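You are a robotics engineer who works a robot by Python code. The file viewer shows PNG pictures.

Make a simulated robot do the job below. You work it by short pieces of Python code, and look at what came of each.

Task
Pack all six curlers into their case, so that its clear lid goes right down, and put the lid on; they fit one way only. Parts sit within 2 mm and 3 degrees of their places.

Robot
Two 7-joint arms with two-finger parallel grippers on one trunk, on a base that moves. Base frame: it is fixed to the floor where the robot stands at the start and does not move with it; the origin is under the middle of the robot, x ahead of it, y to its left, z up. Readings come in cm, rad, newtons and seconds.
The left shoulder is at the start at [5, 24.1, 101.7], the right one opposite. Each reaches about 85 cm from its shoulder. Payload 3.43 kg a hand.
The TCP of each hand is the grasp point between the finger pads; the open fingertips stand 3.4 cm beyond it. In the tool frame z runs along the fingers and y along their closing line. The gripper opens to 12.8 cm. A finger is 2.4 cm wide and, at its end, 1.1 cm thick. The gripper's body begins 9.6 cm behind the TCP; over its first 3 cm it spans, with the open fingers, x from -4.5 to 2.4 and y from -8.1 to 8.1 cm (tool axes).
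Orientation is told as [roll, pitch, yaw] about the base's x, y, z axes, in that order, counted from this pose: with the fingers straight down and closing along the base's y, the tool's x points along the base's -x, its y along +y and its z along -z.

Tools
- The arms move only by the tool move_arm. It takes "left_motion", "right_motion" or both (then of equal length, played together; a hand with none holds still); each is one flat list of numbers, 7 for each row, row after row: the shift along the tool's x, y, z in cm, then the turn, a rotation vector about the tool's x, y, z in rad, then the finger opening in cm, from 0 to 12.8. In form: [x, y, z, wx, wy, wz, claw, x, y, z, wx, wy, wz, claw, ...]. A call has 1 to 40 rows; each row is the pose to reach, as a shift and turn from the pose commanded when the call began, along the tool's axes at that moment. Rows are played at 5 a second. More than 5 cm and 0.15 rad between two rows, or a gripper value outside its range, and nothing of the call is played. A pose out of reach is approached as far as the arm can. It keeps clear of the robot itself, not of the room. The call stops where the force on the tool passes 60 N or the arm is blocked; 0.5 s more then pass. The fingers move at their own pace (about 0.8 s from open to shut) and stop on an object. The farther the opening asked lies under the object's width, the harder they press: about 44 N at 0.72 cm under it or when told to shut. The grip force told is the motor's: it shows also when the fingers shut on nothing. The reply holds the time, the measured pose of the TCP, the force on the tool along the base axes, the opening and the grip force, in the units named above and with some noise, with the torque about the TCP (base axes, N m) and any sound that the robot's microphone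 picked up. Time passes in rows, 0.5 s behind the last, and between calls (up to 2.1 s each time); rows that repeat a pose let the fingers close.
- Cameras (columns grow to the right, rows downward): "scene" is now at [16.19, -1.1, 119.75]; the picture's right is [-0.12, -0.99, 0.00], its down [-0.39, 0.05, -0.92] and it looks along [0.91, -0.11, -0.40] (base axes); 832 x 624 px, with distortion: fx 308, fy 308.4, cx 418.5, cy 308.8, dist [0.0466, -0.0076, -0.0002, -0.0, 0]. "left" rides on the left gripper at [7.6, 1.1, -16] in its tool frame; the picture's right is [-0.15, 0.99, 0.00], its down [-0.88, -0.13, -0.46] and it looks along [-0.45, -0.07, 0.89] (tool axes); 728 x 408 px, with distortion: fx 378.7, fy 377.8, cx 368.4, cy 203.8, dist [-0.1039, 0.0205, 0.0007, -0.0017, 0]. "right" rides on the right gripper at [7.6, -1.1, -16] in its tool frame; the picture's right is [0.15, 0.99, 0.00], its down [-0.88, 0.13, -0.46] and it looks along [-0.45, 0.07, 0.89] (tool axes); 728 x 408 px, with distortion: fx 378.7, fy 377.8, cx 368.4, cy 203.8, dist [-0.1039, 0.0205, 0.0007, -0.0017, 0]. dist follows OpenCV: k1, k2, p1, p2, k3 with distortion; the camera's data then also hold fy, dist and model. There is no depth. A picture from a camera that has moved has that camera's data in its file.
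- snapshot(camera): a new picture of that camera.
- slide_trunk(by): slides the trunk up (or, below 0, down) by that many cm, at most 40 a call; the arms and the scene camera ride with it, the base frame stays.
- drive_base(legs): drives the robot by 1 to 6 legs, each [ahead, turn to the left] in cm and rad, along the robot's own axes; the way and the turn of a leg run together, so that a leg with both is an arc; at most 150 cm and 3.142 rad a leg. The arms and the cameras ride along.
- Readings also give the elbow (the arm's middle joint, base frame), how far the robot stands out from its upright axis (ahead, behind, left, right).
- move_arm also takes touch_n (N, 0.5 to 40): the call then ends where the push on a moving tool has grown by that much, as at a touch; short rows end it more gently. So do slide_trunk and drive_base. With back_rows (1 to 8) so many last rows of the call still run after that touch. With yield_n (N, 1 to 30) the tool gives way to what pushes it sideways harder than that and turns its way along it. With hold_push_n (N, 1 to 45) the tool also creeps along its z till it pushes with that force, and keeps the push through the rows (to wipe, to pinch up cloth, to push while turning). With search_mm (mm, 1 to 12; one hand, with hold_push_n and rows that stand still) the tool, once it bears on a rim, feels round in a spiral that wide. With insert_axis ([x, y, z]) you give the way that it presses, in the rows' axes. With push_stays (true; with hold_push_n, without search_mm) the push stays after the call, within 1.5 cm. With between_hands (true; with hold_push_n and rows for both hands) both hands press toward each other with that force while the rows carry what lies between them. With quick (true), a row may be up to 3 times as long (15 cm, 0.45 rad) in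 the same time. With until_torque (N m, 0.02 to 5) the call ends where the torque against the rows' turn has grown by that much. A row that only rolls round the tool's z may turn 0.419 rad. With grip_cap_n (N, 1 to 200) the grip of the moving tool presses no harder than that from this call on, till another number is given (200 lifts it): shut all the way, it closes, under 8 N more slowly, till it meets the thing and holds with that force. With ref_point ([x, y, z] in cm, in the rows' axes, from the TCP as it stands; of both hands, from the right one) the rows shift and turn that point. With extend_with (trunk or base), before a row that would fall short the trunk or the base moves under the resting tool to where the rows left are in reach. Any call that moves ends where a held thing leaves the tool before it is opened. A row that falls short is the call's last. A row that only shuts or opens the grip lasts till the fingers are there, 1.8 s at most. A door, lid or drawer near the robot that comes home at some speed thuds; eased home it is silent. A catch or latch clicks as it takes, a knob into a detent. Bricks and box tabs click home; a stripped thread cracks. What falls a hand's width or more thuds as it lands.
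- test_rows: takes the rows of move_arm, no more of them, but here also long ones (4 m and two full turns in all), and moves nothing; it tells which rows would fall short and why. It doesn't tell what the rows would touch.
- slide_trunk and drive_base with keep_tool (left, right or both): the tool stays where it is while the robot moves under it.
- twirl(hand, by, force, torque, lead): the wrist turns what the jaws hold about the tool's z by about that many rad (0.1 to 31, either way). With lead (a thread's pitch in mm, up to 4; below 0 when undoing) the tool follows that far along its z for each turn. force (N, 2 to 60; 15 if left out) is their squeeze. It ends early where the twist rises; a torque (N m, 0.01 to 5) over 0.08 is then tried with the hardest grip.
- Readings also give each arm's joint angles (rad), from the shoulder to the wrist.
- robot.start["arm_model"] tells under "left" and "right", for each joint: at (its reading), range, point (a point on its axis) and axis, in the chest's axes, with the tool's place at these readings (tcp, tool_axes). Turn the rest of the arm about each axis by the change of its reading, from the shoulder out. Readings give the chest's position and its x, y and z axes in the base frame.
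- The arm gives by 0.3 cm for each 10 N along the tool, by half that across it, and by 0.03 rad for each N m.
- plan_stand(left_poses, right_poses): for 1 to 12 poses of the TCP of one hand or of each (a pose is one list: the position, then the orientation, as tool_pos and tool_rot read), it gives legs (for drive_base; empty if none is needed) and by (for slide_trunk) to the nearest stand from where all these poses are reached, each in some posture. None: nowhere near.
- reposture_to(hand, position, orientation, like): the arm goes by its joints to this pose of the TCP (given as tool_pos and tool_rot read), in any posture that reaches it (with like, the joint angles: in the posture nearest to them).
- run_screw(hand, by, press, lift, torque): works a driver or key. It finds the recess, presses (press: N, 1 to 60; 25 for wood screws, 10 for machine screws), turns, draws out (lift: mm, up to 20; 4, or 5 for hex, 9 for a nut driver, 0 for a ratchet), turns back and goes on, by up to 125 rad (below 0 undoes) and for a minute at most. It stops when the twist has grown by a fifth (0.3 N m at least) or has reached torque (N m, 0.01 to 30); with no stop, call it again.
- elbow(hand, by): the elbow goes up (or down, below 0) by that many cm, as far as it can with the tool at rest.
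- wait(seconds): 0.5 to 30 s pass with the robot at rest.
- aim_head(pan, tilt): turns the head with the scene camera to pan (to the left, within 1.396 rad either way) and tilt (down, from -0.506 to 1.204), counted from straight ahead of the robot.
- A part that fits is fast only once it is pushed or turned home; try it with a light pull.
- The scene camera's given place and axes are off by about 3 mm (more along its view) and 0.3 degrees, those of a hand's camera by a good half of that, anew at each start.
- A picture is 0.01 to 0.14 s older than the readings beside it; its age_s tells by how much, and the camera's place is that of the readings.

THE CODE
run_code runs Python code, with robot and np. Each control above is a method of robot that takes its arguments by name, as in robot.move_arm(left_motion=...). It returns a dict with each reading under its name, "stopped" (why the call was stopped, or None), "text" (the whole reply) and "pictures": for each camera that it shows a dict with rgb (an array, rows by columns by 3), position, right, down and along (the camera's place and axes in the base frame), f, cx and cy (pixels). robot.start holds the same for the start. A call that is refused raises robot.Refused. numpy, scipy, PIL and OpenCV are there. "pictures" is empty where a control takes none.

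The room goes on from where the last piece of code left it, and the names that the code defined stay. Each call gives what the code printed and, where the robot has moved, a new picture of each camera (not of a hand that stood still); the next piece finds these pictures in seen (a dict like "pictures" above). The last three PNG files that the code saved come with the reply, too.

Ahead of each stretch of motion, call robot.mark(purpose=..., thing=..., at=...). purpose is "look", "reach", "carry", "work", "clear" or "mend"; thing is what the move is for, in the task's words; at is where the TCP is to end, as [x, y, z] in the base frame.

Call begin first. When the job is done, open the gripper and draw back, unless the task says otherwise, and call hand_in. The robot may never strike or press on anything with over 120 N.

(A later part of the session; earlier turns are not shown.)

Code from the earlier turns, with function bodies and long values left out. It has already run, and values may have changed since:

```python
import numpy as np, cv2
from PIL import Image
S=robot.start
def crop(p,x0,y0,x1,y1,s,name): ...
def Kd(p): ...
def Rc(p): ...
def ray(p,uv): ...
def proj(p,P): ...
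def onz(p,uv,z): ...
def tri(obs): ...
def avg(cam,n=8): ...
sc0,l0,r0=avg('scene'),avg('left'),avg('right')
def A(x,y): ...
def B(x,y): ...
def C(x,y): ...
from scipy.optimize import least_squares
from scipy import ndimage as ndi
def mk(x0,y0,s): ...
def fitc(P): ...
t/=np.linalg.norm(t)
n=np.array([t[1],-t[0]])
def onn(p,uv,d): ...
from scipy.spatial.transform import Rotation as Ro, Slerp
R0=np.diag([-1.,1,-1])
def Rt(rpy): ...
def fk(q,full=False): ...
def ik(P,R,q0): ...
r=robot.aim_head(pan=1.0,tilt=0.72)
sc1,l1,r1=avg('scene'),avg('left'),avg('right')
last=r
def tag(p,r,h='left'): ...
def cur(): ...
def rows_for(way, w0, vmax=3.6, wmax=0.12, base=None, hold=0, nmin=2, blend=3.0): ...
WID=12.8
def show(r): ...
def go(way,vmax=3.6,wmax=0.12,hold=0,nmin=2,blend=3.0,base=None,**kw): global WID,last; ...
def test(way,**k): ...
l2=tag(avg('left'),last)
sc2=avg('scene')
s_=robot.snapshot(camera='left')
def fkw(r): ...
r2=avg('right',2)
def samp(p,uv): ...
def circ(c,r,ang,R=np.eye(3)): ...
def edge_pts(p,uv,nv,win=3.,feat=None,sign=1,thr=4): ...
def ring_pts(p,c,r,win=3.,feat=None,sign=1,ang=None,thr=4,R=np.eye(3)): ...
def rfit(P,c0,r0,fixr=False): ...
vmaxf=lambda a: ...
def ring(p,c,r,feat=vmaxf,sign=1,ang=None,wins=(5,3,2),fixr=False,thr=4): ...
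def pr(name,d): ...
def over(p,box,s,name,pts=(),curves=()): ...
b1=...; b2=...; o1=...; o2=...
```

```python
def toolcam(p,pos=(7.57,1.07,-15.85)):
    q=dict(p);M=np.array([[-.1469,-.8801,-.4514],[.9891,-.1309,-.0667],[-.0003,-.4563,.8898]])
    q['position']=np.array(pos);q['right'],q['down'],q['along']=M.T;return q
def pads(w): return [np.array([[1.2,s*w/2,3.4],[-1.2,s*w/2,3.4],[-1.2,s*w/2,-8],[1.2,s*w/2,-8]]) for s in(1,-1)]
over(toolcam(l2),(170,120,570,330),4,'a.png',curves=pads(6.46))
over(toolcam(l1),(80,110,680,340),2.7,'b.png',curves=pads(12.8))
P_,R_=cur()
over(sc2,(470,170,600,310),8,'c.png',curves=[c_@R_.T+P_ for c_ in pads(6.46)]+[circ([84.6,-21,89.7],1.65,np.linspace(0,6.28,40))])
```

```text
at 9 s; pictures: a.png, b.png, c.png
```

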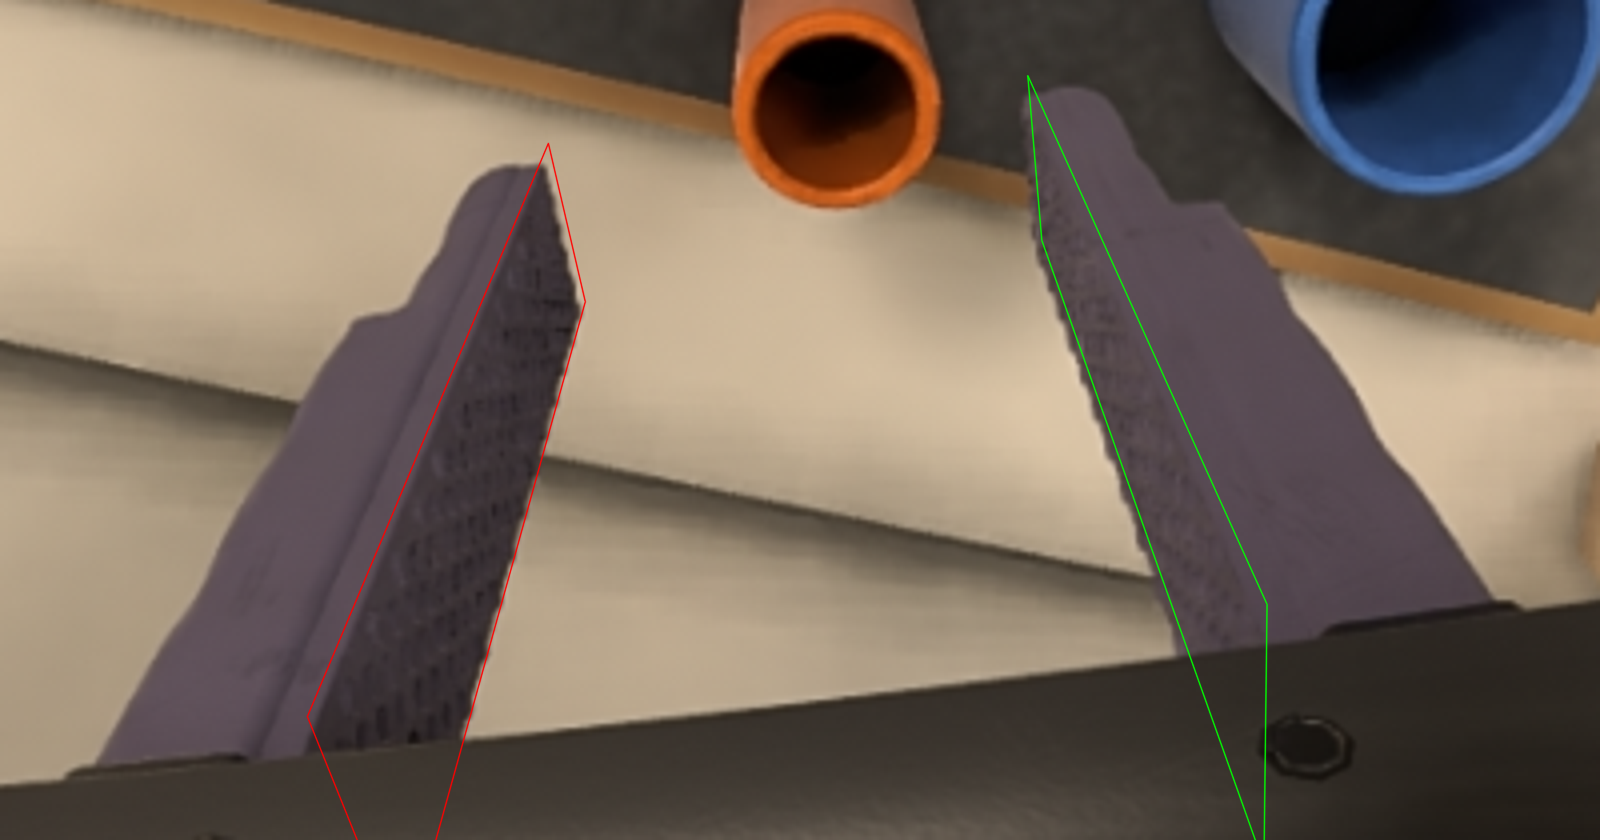

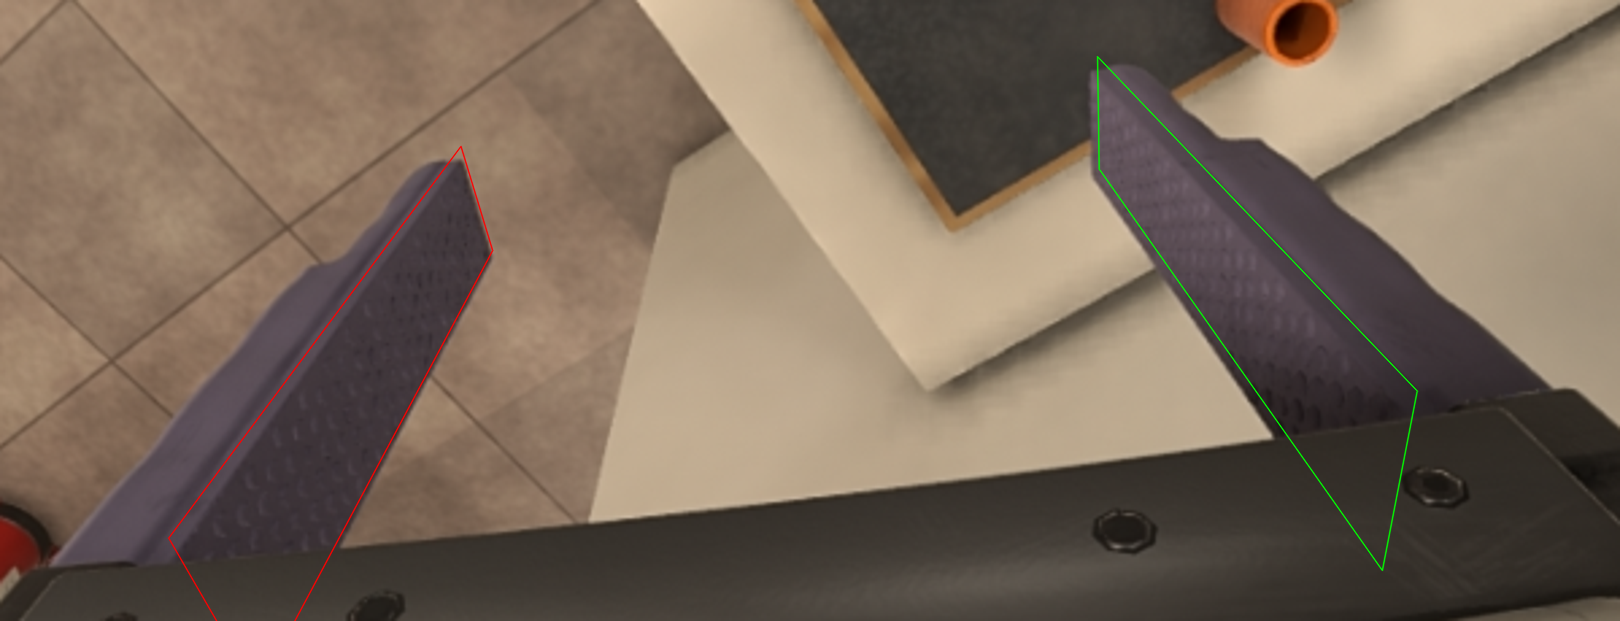

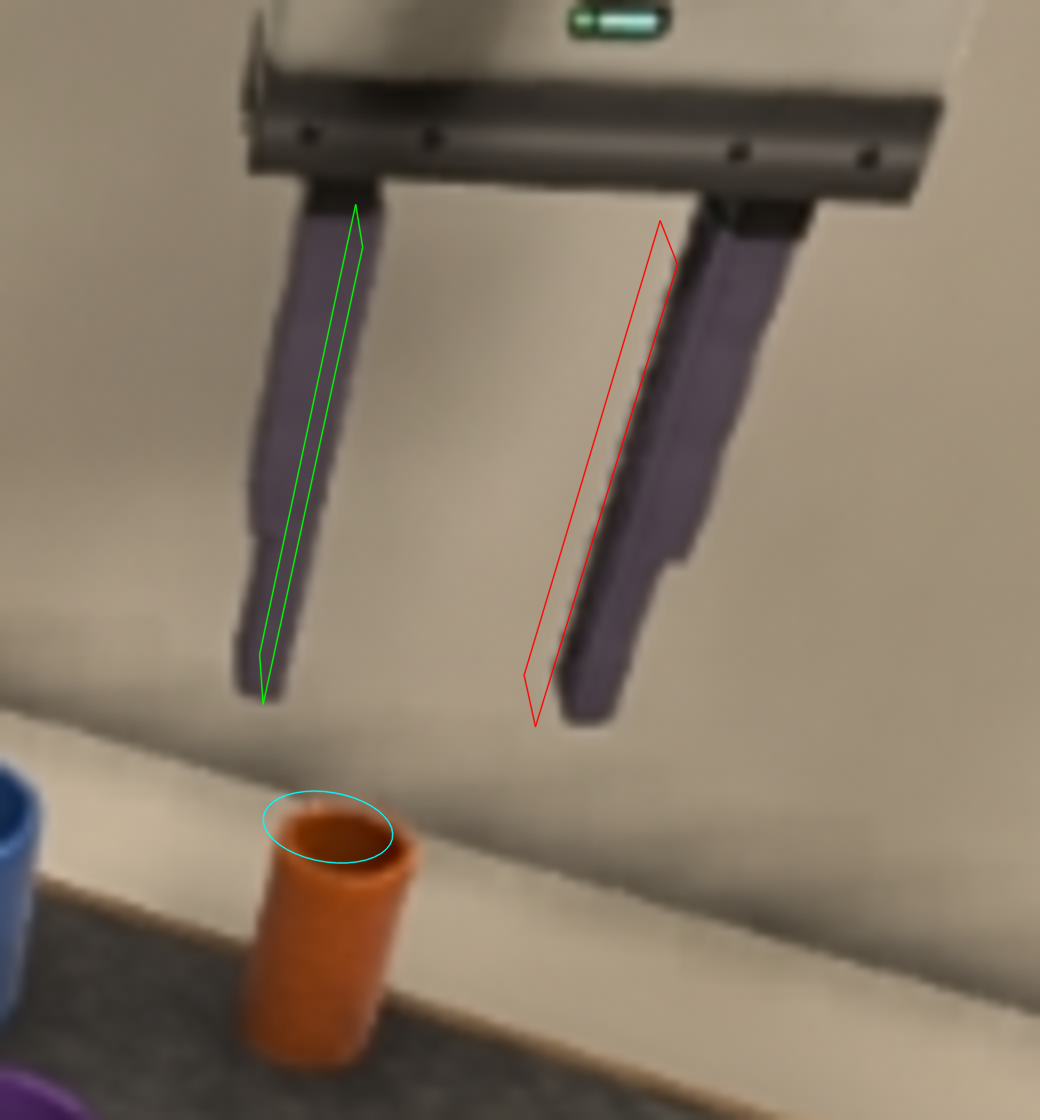

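```python
M0=np.array([[-.1469,-.8801,-.4514],[.9891,-.1309,-.0667],[-.0003,-.4563,.8898]]);u_,s__,vt_=np.linalg.svd(M0);M0=u_@vt_
m0=np.array([7.57,1.08,-15.87])
def fuse(p,rr):
    Rcam=Rc(p)@M0.T;pf,Rf=fkw(rr);Rr=Rt(rr['left_tool_rot'])
    R=Ro.from_matrix(np.array([Rcam,Rr,Rf])).mean(weights=[1,1,.5]).as_matrix()
    pc=p['position']-R@m0
    p['tp']=(pc+np.array(rr['left_tool_pos'])+.5*pf)/2.5;p['tR']=R;p['rr']={k:v for k,v in rr.items() if k!='pictures'};p['raw']={k:p[k] for k in('position','right','down','along','f','fy','cx','cy')}
    return p
IM={'l0':fuse(l0,S),'l1':fuse(l1,r),'l2':fuse(l2,last)}
def line_pts(p,P0,P1,win=4,feat=None,sign=1,N=60,thr=4):
    P=np.linspace(P0,P1,N);uv=proj(p,P);tg=proj(p,P+(np.array(P1)-P0)*1e-3)-uv
    nv=np.c_[tg[:,1],-tg[:,0]];nv/=np.linalg.norm(nv,axis=1,keepdims=True)
    return edge_pts(p,uv,nv,win,feat,sign,thr)
def seg(p,a,b,win=4,feat=None,sign=1,N=50,thr=4):
    v=ray(p,[a,b]);return line_pts(p,p['position']+30*v[0],p['position']+30*v[1],win,feat,sign,N,thr)
red=lambda a:a[...,0];gray=lambda a:a.mean(-1);dark=lambda a:-a.mean(-1)
OBS=[]
# mat inner edges, walking so that the wood is on the picture-left of travel
for im,nm,a_,b_ in [('l2','mR',(145,95),(146,5)),('l2','mB',(345,143),(152,102)),('l2','mB',(563,196),(492,179)),('l2','mL',(662,5),(573,190)),
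                    ('l1','mR',(430,185),(312,6)),('l1','mB',(480,163),(440,187)),('l1','mB',(663,55),(580,106)),('l1','mL',(656,5),(668,46)),
                    ('l0','mF',(20,125),(235,170)),('l0','mF',(260,176),(308,188)),('l0','mL',(313,195),(294,296)),('l0','mR',(50,325),(34,250)),('l0','mR',(16,155),(13,128))]:
    OBS.append((im,'line',nm,seg(IM[im],a_,b_,4,red,1,40)))
for im in IM: over(IM[im],(0,0,728,408),2.2,im+'.png',[o[3] for o in OBS if o[0]==im])
print([len(o[3]) for o in OBS])
```

```text
[40, 40, 40, 40, 40, 40, 40, 40, 40, 40, 40, 40, 40]
at 9 s; pictures: l0.png, l1.png, l2.png
```

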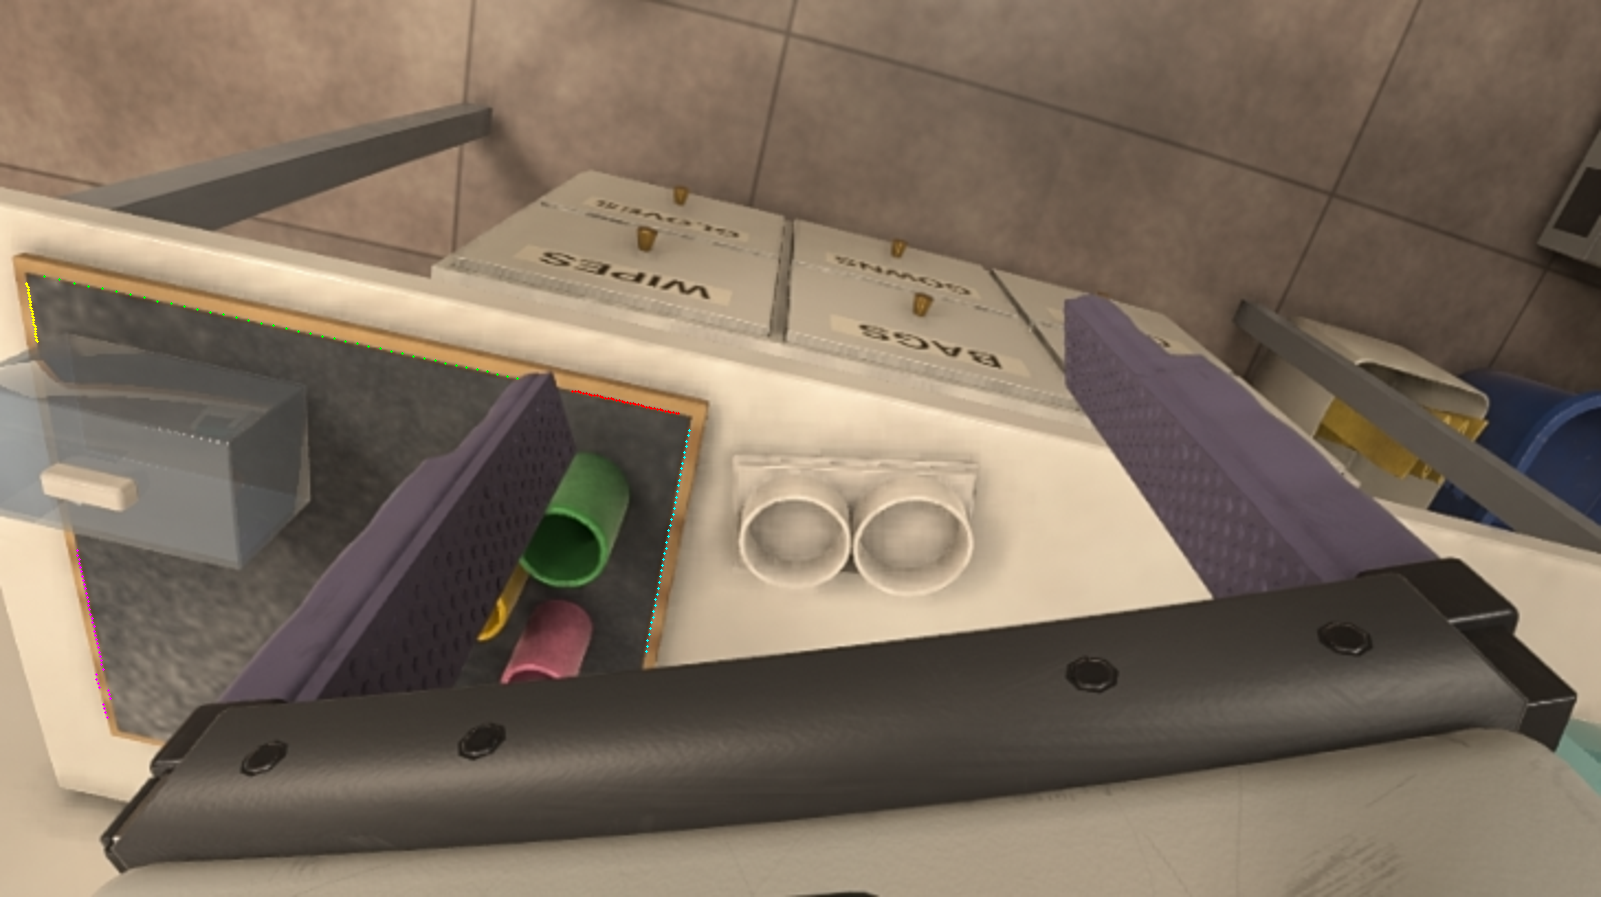

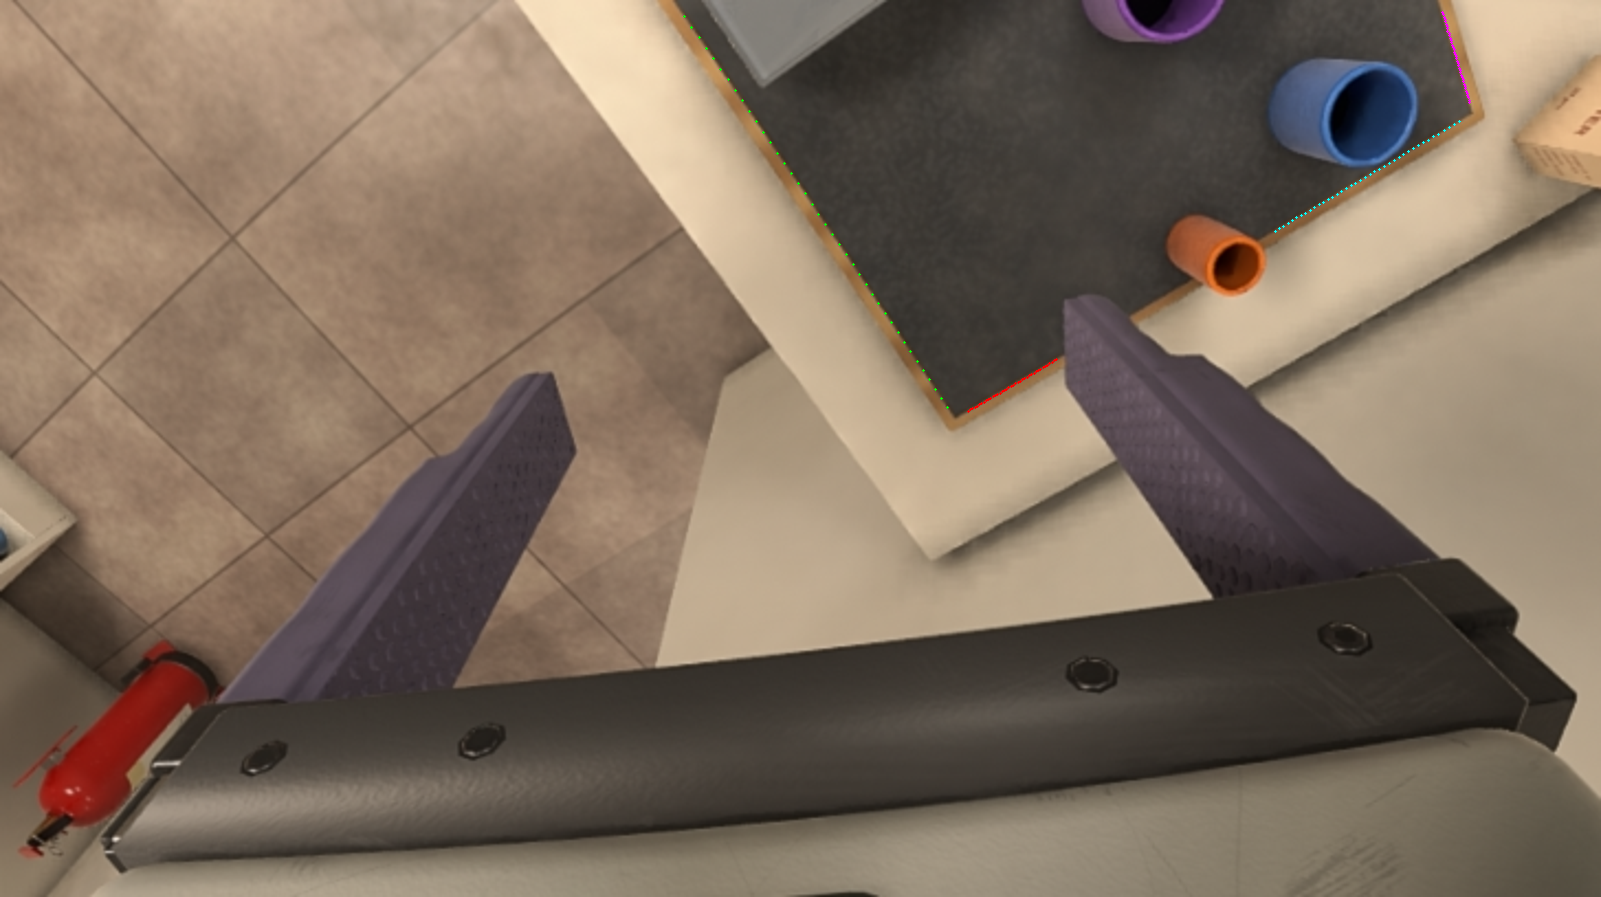

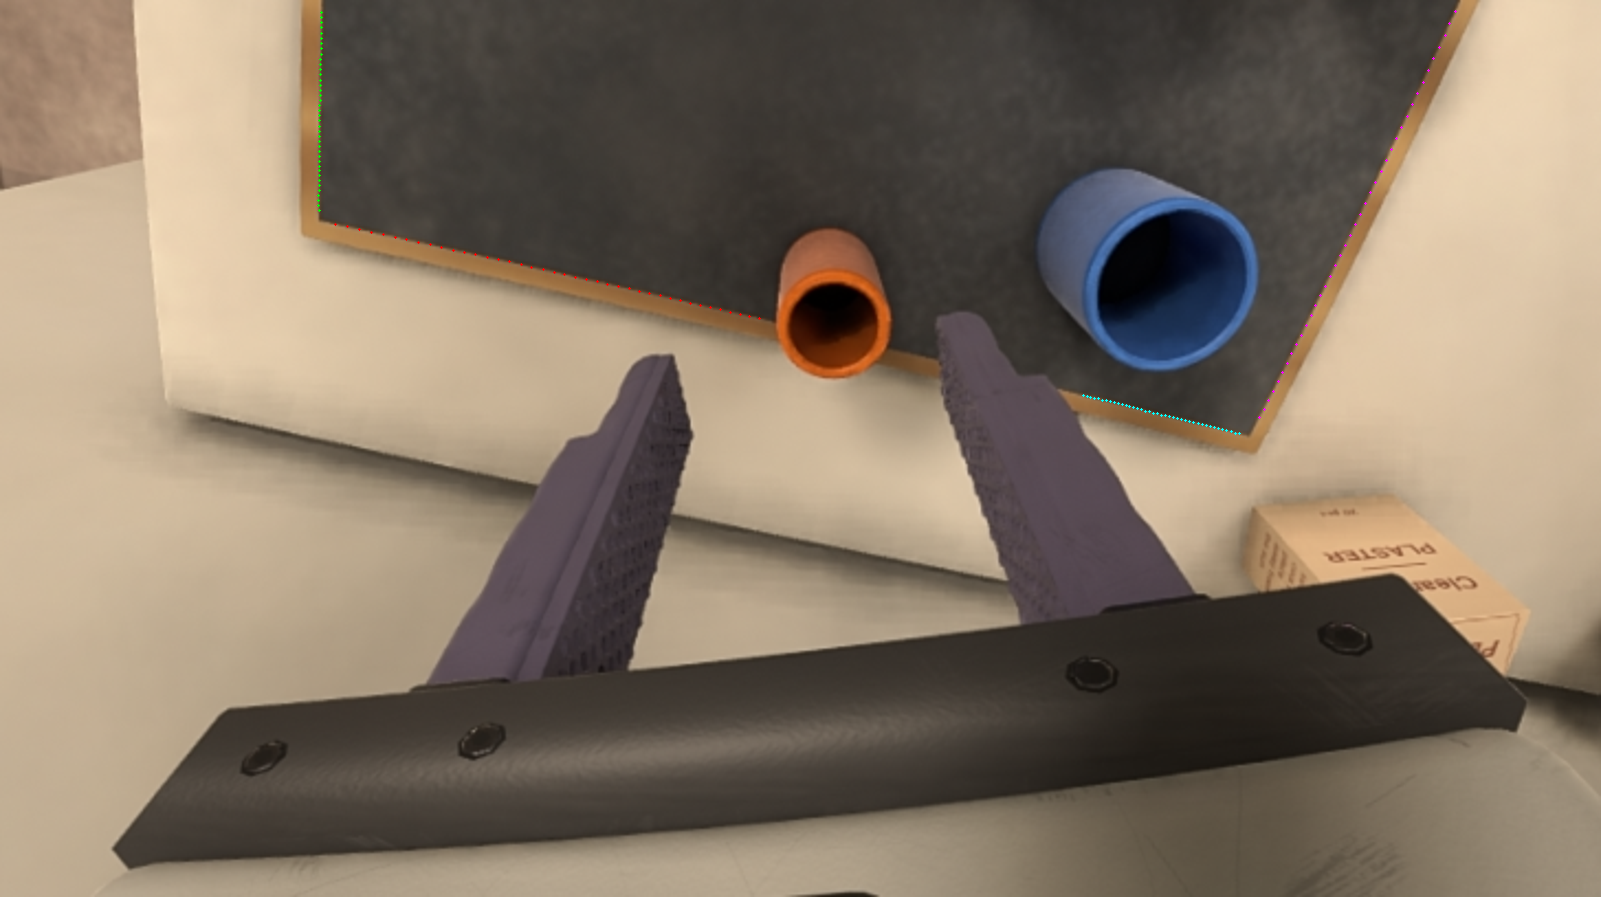

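```python
for j,(im,d_,a_,b_) in enumerate([('l1',0,(20,8),(425,442)),('l1',0,(5,288),(310,578)),('l1',1,(490,8),(20,448)),('l1',1,(670,238),(110,655)),('l0',1,(690,10),(1530,260)),('l0',0,(793,8),(755,198)),('l0',0,(1418,8),(1285,305))]):
    uv=seg(IM[im],np.array(a_)/2.2,np.array(b_)/2.2,4,dark,0,40,1);P=onz(IM[im],uv,0)
    print(im,d_,len(uv),np.median(P[:,:2]@(n if d_ else t)))
    OBS.append((im,'floor',(d_,j),uv))
def sil_pts(p,c,R_,zt,zb,win=3,feat=None,thr=4,side=(.1,.9)):
    c=np.array(c[:2]);d=p['position'][:2]-c;a0=np.arctan2(d[1],d[0]);da=np.arccos(min(1,R_/np.linalg.norm(d)))
    bot=ring_pts(p,[*c,zb],R_,win,feat,-1,np.degrees(a0+np.linspace(-da,da,25)*.9),thr)
    sd=[]
    for sg in(1,-1):
        e=c+R_*np.array([np.cos(a0+sg*da),np.sin(a0+sg*da)])
        P=np.array([[*e,z] for z in zb+(zt-zb)*np.linspace(*side,14)]);uv=proj(p,P);o=proj(p,P+[*(e-c)*.01,0])-uv;tg=proj(p,P+[0,0,.01])-uv
        nv=np.c_[tg[:,1],-tg[:,0]];nv/=np.linalg.norm(nv,axis=1,keepdims=True);nv*=np.sign((nv*o).sum(1))[:,None]
        sd.append(edge_pts(p,uv,nv,win,feat,-1,thr))
    return bot,np.vstack(sd)
PAR={'mp':np.zeros(3),'mr':np.zeros(3),'K':np.zeros(3),'ma':np.array([-0.385]),'zm':np.array([82.5]),'H':np.array([6.4]),'wall':np.array([.33]),'fa':np.array([-0.381]),
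     'mR':np.array([-7.3]),'mL':np.array([31.]),'mB':np.array([89.]),'mF':np.array([53.]),'odo':np.zeros(3)}
PRI={'mp':(0,.17),'mr':(0,.004),'K':(0,np.array([.002,.5,.5])),'odo':(0,np.array([.1,.1,.001]))}
for j in range(7):PAR['fl%d'%j]=np.zeros(1)
RI={'orange':1.37,'pink':1.62,'yellow':1.87,'green':2.12,'blue':2.37,'purple':2.62}
def addobj(k,c): 
    PAR['c_'+k]=np.array(c[:2],float);col=k.split('@')[0]
    if col in RI: PAR.setdefault('r_'+col,np.array([RI[col]]))
def camof(p,X,im=None):
    d=X.get('p_'+str(im),np.zeros(6));R=Ro.from_rotvec(d[3:]).as_matrix()@p['tR'];tp=p['tp']+d[:3]
    if im=='l0':
        Z=Ro.from_euler('z',X['odo'][2]).as_matrix();R=Z@R;tp=Z@tp+[*X['odo'][:2],0]
    Mx=R@Ro.from_rotvec(X['mr']).as_matrix()@M0;raw=p['raw']
    q=dict(p);q.update(position=tp+R@(m0+X['mp']),right=Mx[:,0],down=Mx[:,1],along=Mx[:,2],f=raw['f']*(1+X['K'][0]),fy=raw['fy']*(1+X['K'][0]),cx=raw['cx']+X['K'][1],cy=raw['cy']+X['K'][2],TP=tp,TR=R)
    return q
def zb_of(nm,X): return X['zf'][0] if '@' in nm else X['zm'][0]
def resid(o,q,X):
    im,kind,nm,uv=o;v=ray(q,uv);O=q['position']
    def pl(z): s=(z-O[2])/v[:,2];return (O+v*s[:,None])[:,:2],378/s
    if kind=='line':
        P,k=pl(X['zm'][0]);a=X['ma'][0];dv=[np.cos(a),np.sin(a)] if nm in('mB','mF') else [-np.sin(a),np.cos(a)];return (P@dv-X[nm][0])*k
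    if kind=='floor':
        P,k=pl(0);a=X['fa'][0];dv=[np.cos(a),np.sin(a)] if nm[0] else [-np.sin(a),np.cos(a)];e=P@dv;return (e-np.median(e)-X['fl%d'%nm[1]][0])*k
    c=X['c_'+nm];ri=X['r_'+nm.split('@')[0]][0]
    if kind=='well':
        P,k=pl(X['zw'][0]);return (np.linalg.norm(P-c,axis=1)-ri)*k
    if kind=='in':
        P,k=pl(zb_of(nm,X)+X['H'][0]);return (np.linalg.norm(P-c,axis=1)-ri)*k
    if kind=='bot':
        P,k=pl(zb_of(nm,X));return (np.linalg.norm(P-c,axis=1)-ri-X['wall'][0])*k
    if kind=='side':
        h=np.linalg.norm(v[:,:2],axis=1);u=v[:,:2]/h[:,None];d=c-O[:2];return (np.abs(u[:,0]*d[1]-u[:,1]*d[0])-ri-X['wall'][0])*378/((u@d)/h)
def solve(verbose=True,fixed=()):
    for im in IM: PAR.setdefault('p_'+im,np.zeros(6));PRI.setdefault('p_'+im,(0,np.array([.06]*3+[.001]*3)))
    keys=[k for k in PAR if k not in fixed];ix=np.cumsum([0]+[len(PAR[k]) for k in keys]);x0=np.concatenate([PAR[k] for k in keys])
    def un(x): X=dict(PAR);X.update({k:x[ix[i]:ix[i+1]] for i,k in enumerate(keys)});return X
    def f(x):
        X=un(x);Q={im:camof(IM[im],X,im) for im in IM};out=[]
        for o in OBS:
            e=resid(o,Q[o[0]],X);e=np.sign(e)*np.sqrt(2*.3**2*(np.sqrt(1+(e/.3)**2)-1))
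            out.append(e/(0.15*np.sqrt(len(e)/(5 if o[1] in('in','well') else 2))))
        out+=[(X[k]-m)/s for k,(m,s) in PRI.items()];out.append((x-x0)*1e-2)
        return np.concatenate(out)
    s=least_squares(f,x0,x_scale='jac',max_nfev=25);PAR.update(un(s.x));sd=un(np.sqrt(np.diag(np.linalg.pinv(s.jac.T@s.jac))))
    print('cost',round(s.cost,1))
    if verbose:
        for k in keys:
            if not k.startswith('fl'): print(k,np.round(PAR[k],4),'+-',np.round(sd[k],4) if not k.startswith('p_') else '')
        print([(o[0],o[1],o[2],round(float(np.sqrt(np.median(resid(o,camof(IM[o[0]],PAR,o[0]),PAR)**2))),2)) for o in OBS if np.sqrt(np.median(resid(o,camof(IM[o[0]],PAR,o[0]),PAR)**2))>.3])
def Q(im): return camof(IM[im],PAR,im)
addobj('orange',[84.6,-21]);addobj('blue',[84.8,-10.7])
OBS+=[('l1','in','orange',o1['uv']),('l2','in','orange',o2['uv']),('l1','in','blue',b1['uv']),('l2','in','blue',b2['uv'])]
solve(False)
for im in('l1','l2'):
    for k in('orange','blue'):
        bt,sd=sil_pts(Q(im),PAR['c_'+k],PAR['r_'+k][0]+.33,PAR['zm'][0]+PAR['H'][0],PAR['zm'][0],3,vmaxf)
        OBS+=[(im,'bot',k,bt),(im,'side',k,sd)]
solve()
over(l2,(330,60,590,190),6,'a.png',[o[3] for o in OBS if o[0]=='l2'])
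q=Q('l2');over(q,(170,120,570,330),4,'b.png',curves=[c_@q['TR'].T+q['TP'] for c_ in pads(6.46)])
```

```text
l1 0 40 -99.18724394882233
l1 0 40 -142.4857369555761
l1 1 40 31.304257544667436
l1 1 40 74.30032978839763
l0 1 40 32.8905406304612
l0 0 40 29.894507724153492
l0 0 40 115.30847161051504
cost 39.2
cost 68.1
mp [0.1163 0.093  0.    ] +- [0.1175 0.1108 0.17  ]
mr [-0.0016  0.0042 -0.0005] +- [0.001  0.0012 0.0027]
K [-0.001  -0.1491  0.0691] +- [0.0015 0.4301 0.4589]
ma [-0.3875] +- [0.0027]
zm [82.6529] +- [0.2279]
H [5.9989] +- [0.0345]
wall [0.3948] +- [0.0069]
fa [-0.3878] +- [0.0027]
mR [-6.6251] +- [0.2317]
mL [31.7107] +- [0.1736]
mB [88.5962] +- [0.1623]
mF [52.1039] +- [0.2576]
odo [0.0005 0.0012 0.0002] +- [0.0989 0.093  0.0008]
c_orange [ 84.7047 -20.9587] +- [0.1434 0.1222]
r_orange [1.3894] +- [0.0071]
c_blue [ 84.9523 -10.3017] +- [0.1344 0.1207]
r_blue [2.4035] +- [0.0106]
p_l0 [ 0.0002  0.0004 -0.0277  0.0005  0.0001  0.0002] +- 
p_l1 [ 0.0204  0.0106  0.0344 -0.0004 -0.0015  0.0004] +- 
p_l2 [-0.0205 -0.0111 -0.0067 -0.0012  0.0014 -0.0006] +- 
[]
at 9 s; pictures: a.png, b.png
```

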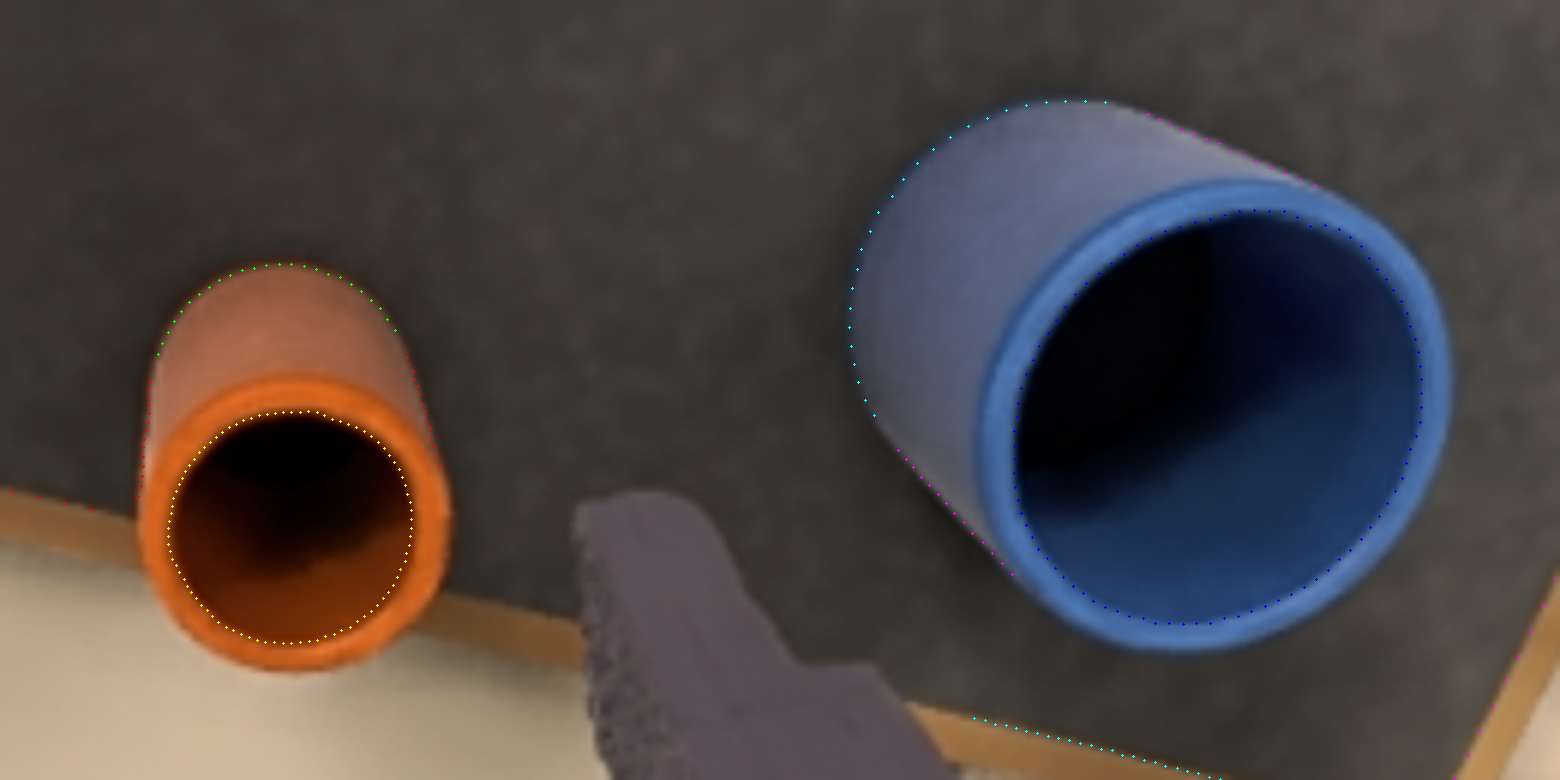

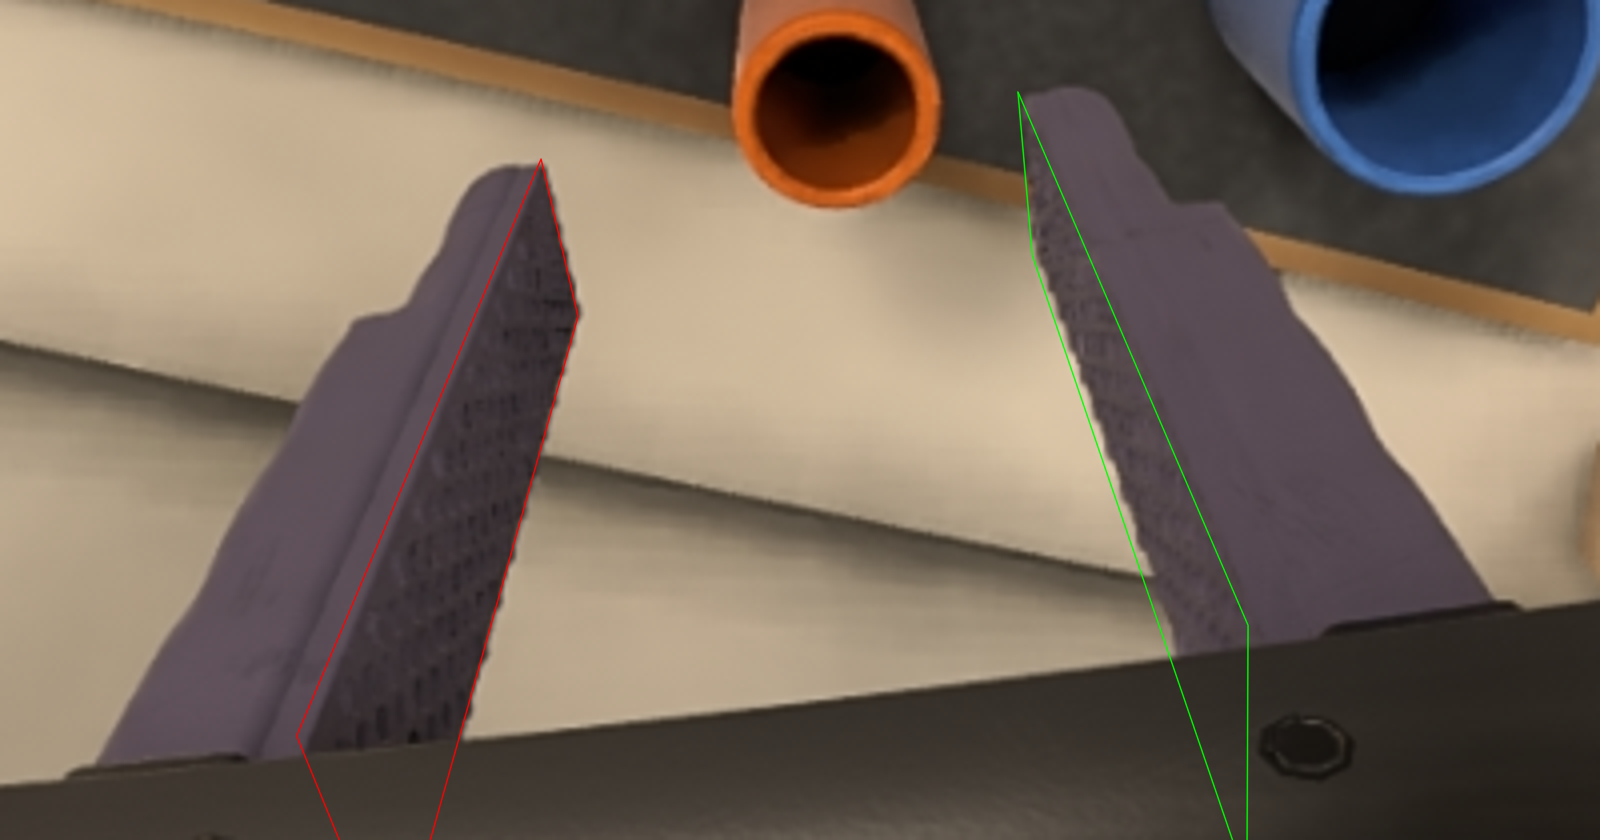

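```python
q=Q('l2');print(q['TP'])
G=[84.70,-21.0,89.65]
robot.mark(purpose='reach',thing='orange curler',at=G)
go([([G[0],G[1],94.0],0.0,6.0),(G,0.0,5.0)],vmax=2.2,base=(q['TP'],q['TR']),blend=1.5)
def grip(w,n=2,**kw):
    global last,WID
    last=robot.move_arm(left_motion=[0,0,0,0,0,0,w]*n,**kw);WID=w;show(last)
def shot(name,n=6):
    IM[name]=fuse(avg('left',n),last);return Q(name)
q=shot('l3');print(q['TP'],Ro.from_matrix(q['TR']@R0).as_euler('xyz'))
o3=pr('orange',ring(q,[*PAR['c_orange'],88.65],1.39))
```

```text
[ 84.13143855 -21.65356978  97.55485792]
stop: None | t 10.7 pos [84.6, -21.1, 89.62] rot [-0.001, 0.0, 0.001] F [-0.7, -0.9, -0.3] T [0.01, 0.01, 0.03] w 5.17 g 0.1 q [1.819, 0.799, -2.009, 1.03, -1.288, 1.443, -2.135] chest [15.28, -6.79, 111.7] {}
[ 84.57695709 -21.08107987  89.62317894] [-0.00097842  0.00070992 -0.00036103]
orange {'c': array([ 84.701, -20.938,  88.65 ]), 'r': 1.409, 'e': 0.006, 'n': 90}
at 11 s; pictures: scene, left
```

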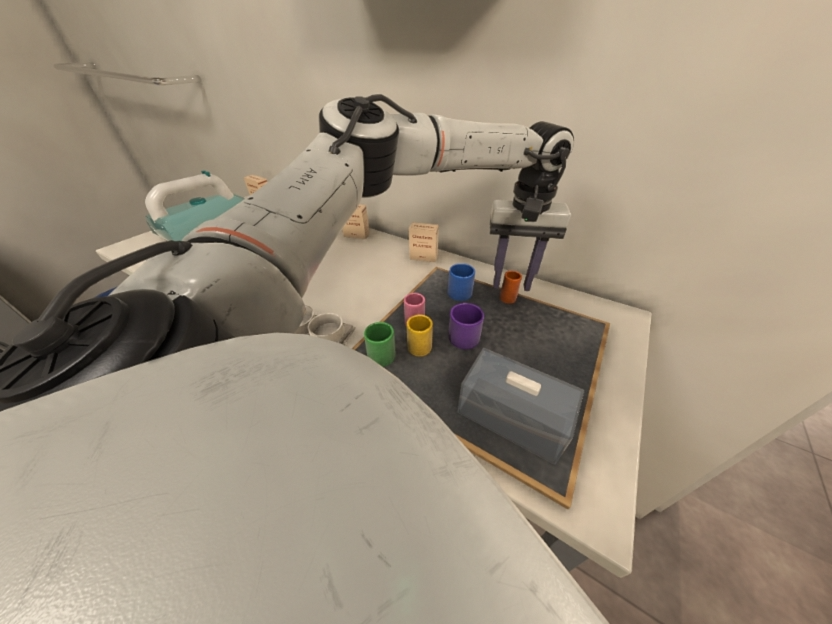

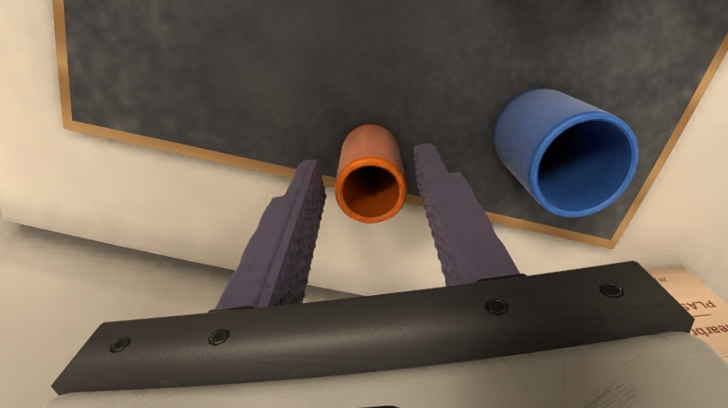

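```python
last=robot.move_arm(left_motion=[-0.06,0.07,0,0,0,0,0]*2,grip_cap_n=12);WID=0;show(last)
q=shot('l4');print(q['TP'],Ro.from_matrix(q['TR']@R0).as_euler('xyz'))
o4=pr('orange',ring(q,[*PAR['c_orange'],88.65],1.39));b4=pr('blue',ring(q,[*PAR['c_blue'],88.65],2.4));b3=pr('blue3',ring(Q('l3'),[*PAR['c_blue'],88.65],2.4))
def add_curler(im,nm,sil=True,ang=None,feat=vmaxf):
    q=Q(im);col=nm.split('@')[0];zb=zb_of(nm,PAR)
    d=pr(im+nm,ring(q,[*PAR['c_'+nm],zb+PAR['H'][0]],PAR['r_'+col][0],ang=ang,feat=feat));OBS.append((im,'in',nm,d['uv']))
    if sil:
        bt,sd=sil_pts(q,d['c'],PAR['r_'+col][0]+PAR['wall'][0],zb+PAR['H'][0],zb,3,vmaxf)
        if len(bt)>5:OBS.append((im,'bot',nm,bt))
        if len(sd)>5:OBS.append((im,'side',nm,sd))
    return d
add_curler('l3','orange');add_curler('l3','blue');add_curler('l4','blue')
for im in('l3','l4'):
    for nm,a_,b_ in [('mR',(72,115),(64,5)),('mB',(290,168),(80,123)),('mB',(603,239),(480,212)),('mL',(722,46),(615,232))]:
        OBS.append((im,'line',nm,seg(IM[im],a_,b_,5,red,1,40)));print(len(OBS[-1][3]))
solve()
over(q,(270,90,470,260),6,'a.png',[o4['uv']])
```

```text
stop: None | t 12.7 pos [84.68, -20.91, 89.55] rot [-0.001, 0.0, 0.001] F [0.0, 0.1, 0.2] T [0.01, 0.0, 0.05] w 3.45 g 11.8 q [1.82, 0.803, -2.009, 1.033, -1.29, 1.442, -2.133] chest [15.28, -6.79, 111.7] {}
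[ 84.61305462 -20.99257573  89.59096957] [-9.30238956e-04  4.74296173e-05 -2.92384076e-04]
orange {'c': array([ 84.747, -20.971,  88.65 ]), 'r': 1.411, 'e': 0.009, 'n': 90}
blue {'c': array([ 84.973, -10.267,  88.65 ]), 'r': 2.413, 'e': 0.006, 'n': 90}
blue3 {'c': array([ 84.925, -10.269,  88.65 ]), 'r': 2.412, 'e': 0.005, 'n': 90}
l3orange {'c': array([ 84.7  , -20.938,  88.652]), 'r': 1.409, 'e': 0.006, 'n': 90}
l3blue {'c': array([ 84.925, -10.27 ,  88.652]), 'r': 2.412, 'e': 0.006, 'n': 90}
l4blue {'c': array([ 84.973, -10.268,  88.652]), 'r': 2.412, 'e': 0.006, 'n': 90}
40
40
39
40
40
40
40
40
cost 121.7
mp [ 0.1178  0.0831 -0.    ] +- [0.1048 0.0978 0.17  ]
mr [-0.0016  0.004  -0.0007] +- [0.0009 0.001  0.0025]
K [-0.0016 -0.2675  0.1207] +- [0.0014 0.3942 0.449 ]
ma [-0.3871] +- [0.0024]
zm [82.6421] +- [0.1893]
H [6.0317] +- [0.0213]
wall [0.3908] +- [0.0041]
fa [-0.3874] +- [0.0025]
mR [-6.6518] +- [0.1973]
mL [31.7013] +- [0.1634]
mB [88.6001] +- [0.1302]
mF [52.1112] +- [0.2205]
odo [0.001  0.0024 0.0002] +- [0.0987 0.0918 0.0008]
c_orange [ 84.7101 -20.9427] +- [0.1163 0.1047]
r_orange [1.4006] +- [0.0048]
c_blue [ 84.939  -10.2842] +- [0.1078 0.1038]
r_blue [2.4102] +- [0.0075]
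p_l0 [ 0.0004  0.0009 -0.039   0.0007  0.0002  0.0002] +- 
p_l1 [ 0.0191  0.0116  0.0416 -0.0006 -0.0013  0.0005] +- 
p_l2 [-0.0185  0.0003 -0.0079 -0.001   0.0014 -0.0001] +- 
p_l3 [ 0.0235 -0.0028 -0.0039  0.     -0.0002 -0.0004] +- 
p_l4 [-0.0244 -0.01    0.0093 -0.0002  0.     -0.0002] +- 
[('l2', 'bot', 'blue', 0.34), ('l3', 'bot', 'blue', 0.34), ('l4', 'bot', 'blue', 0.39)]
at 13 s; pictures: scene, left, a.png
```

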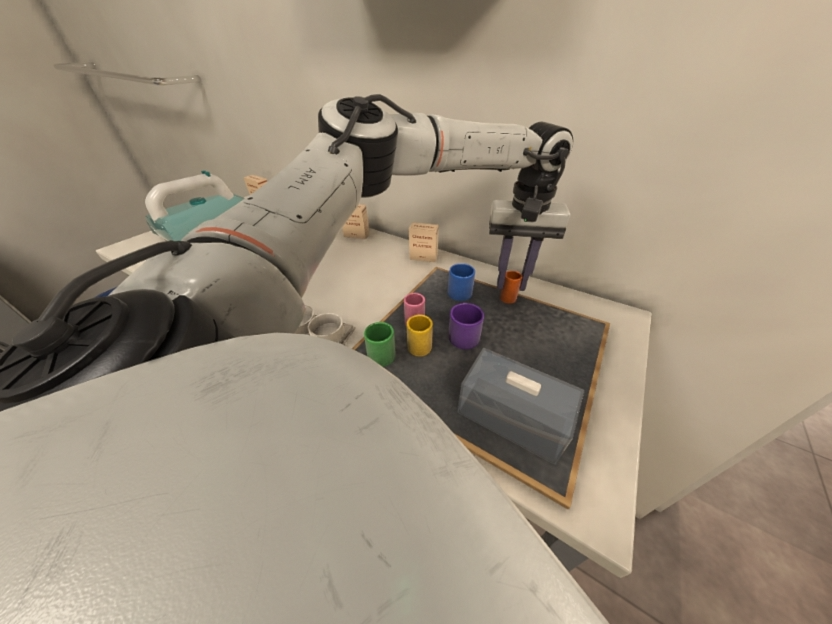

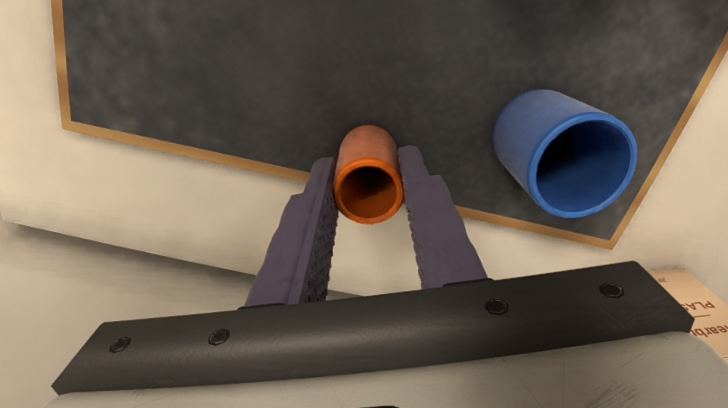

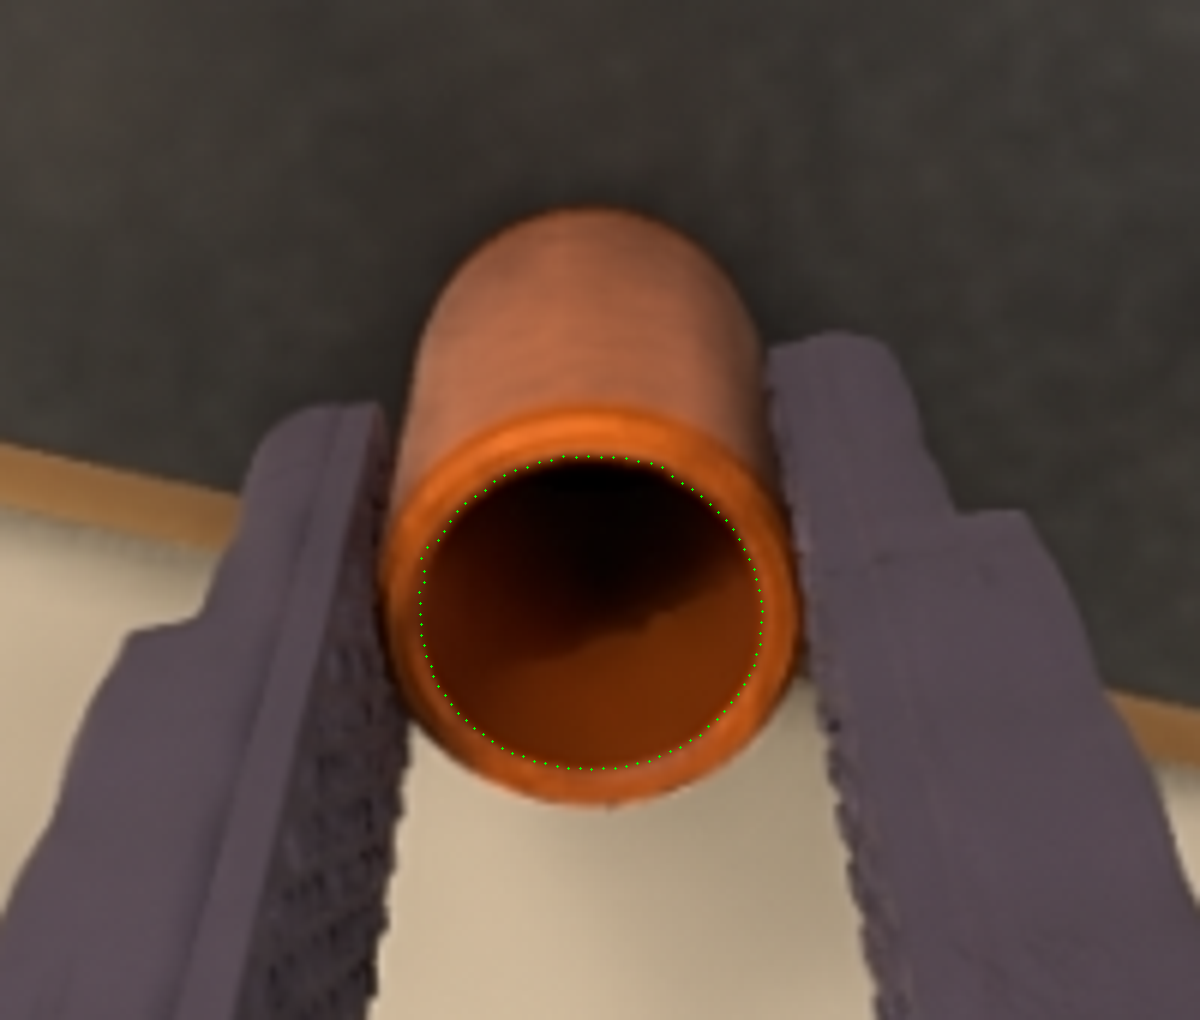

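```python
q=Q('l0')
ws=pr('ws',ring(q,[68.2,14.2,85.2],3.03,gray,0,thr=1));wb=pr('wb',ring(q,[69.5,20.9,85.2],3.31,gray,0,thr=1))
PAR.update(c_ws=ws['c'][:2].copy(),c_wb=wb['c'][:2].copy(),r_ws=np.array([3.03]),r_wb=np.array([3.3]),zw=np.array([85.2]));PRI['zw']=(85.2,1.)
OBS+=[('l0','well','ws',ws['uv']),('l0','well','wb',wb['uv'])]
addobj('green',[64.2,2.4]);addobj('yellow',[67.5,-4.1]);addobj('pink',[73.8,-2.0]);addobj('purple',[71.2,-12.1])
g0=pr('g',ring(q,[64.2,2.4,88.67],2.15,ang=np.arange(-50,170,4.)));OBS.append(('l0','in','green',g0['uv']))
AN=np.linspace(0,6.283,50)
def scene_curves(): return [circ([*PAR['c_'+k],PAR['zw'][0]],PAR['r_'+k][0],AN) for k in('ws','wb')]+[circ([*PAR['c_'+k],88.67],PAR['r_'+k][0],AN) for k in('green','yellow','pink','purple')]
ims=[]
for P_,y_ in [([73,5,98.3],.5),([71,9,98.3],.7),([69.5,12,98],.9),([68.2,14.2,97],.9),([68.2,14.2,97],1.38),([68.2,14.2,90.5],.9)]:
    p=dict(IM['l4']);p['tp']=np.array(P_,float);p['tR']=Rt([0,0,y_]);over(camof(p,PAR),(0,0,728,408),1,'t.png',curves=scene_curves());ims.append(np.array(Image.open('t.png')))
Image.fromarray(np.vstack([np.hstack(ims[i:i+2]) for i in(0,2,4)])).save('t.png')
```

```text
ws {'c': array([67.813, 14.414, 85.2  ]), 'r': 3.05, 'e': 0.01, 'n': 90}
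wb {'c': array([69.105, 21.084, 85.2  ]), 'r': 3.301, 'e': 0.009, 'n': 90}
g {'c': array([64.124,  2.486, 88.67 ]), 'r': 2.161, 'e': 0.013, 'n': 55}
at 13 s; pictures: t.png
```

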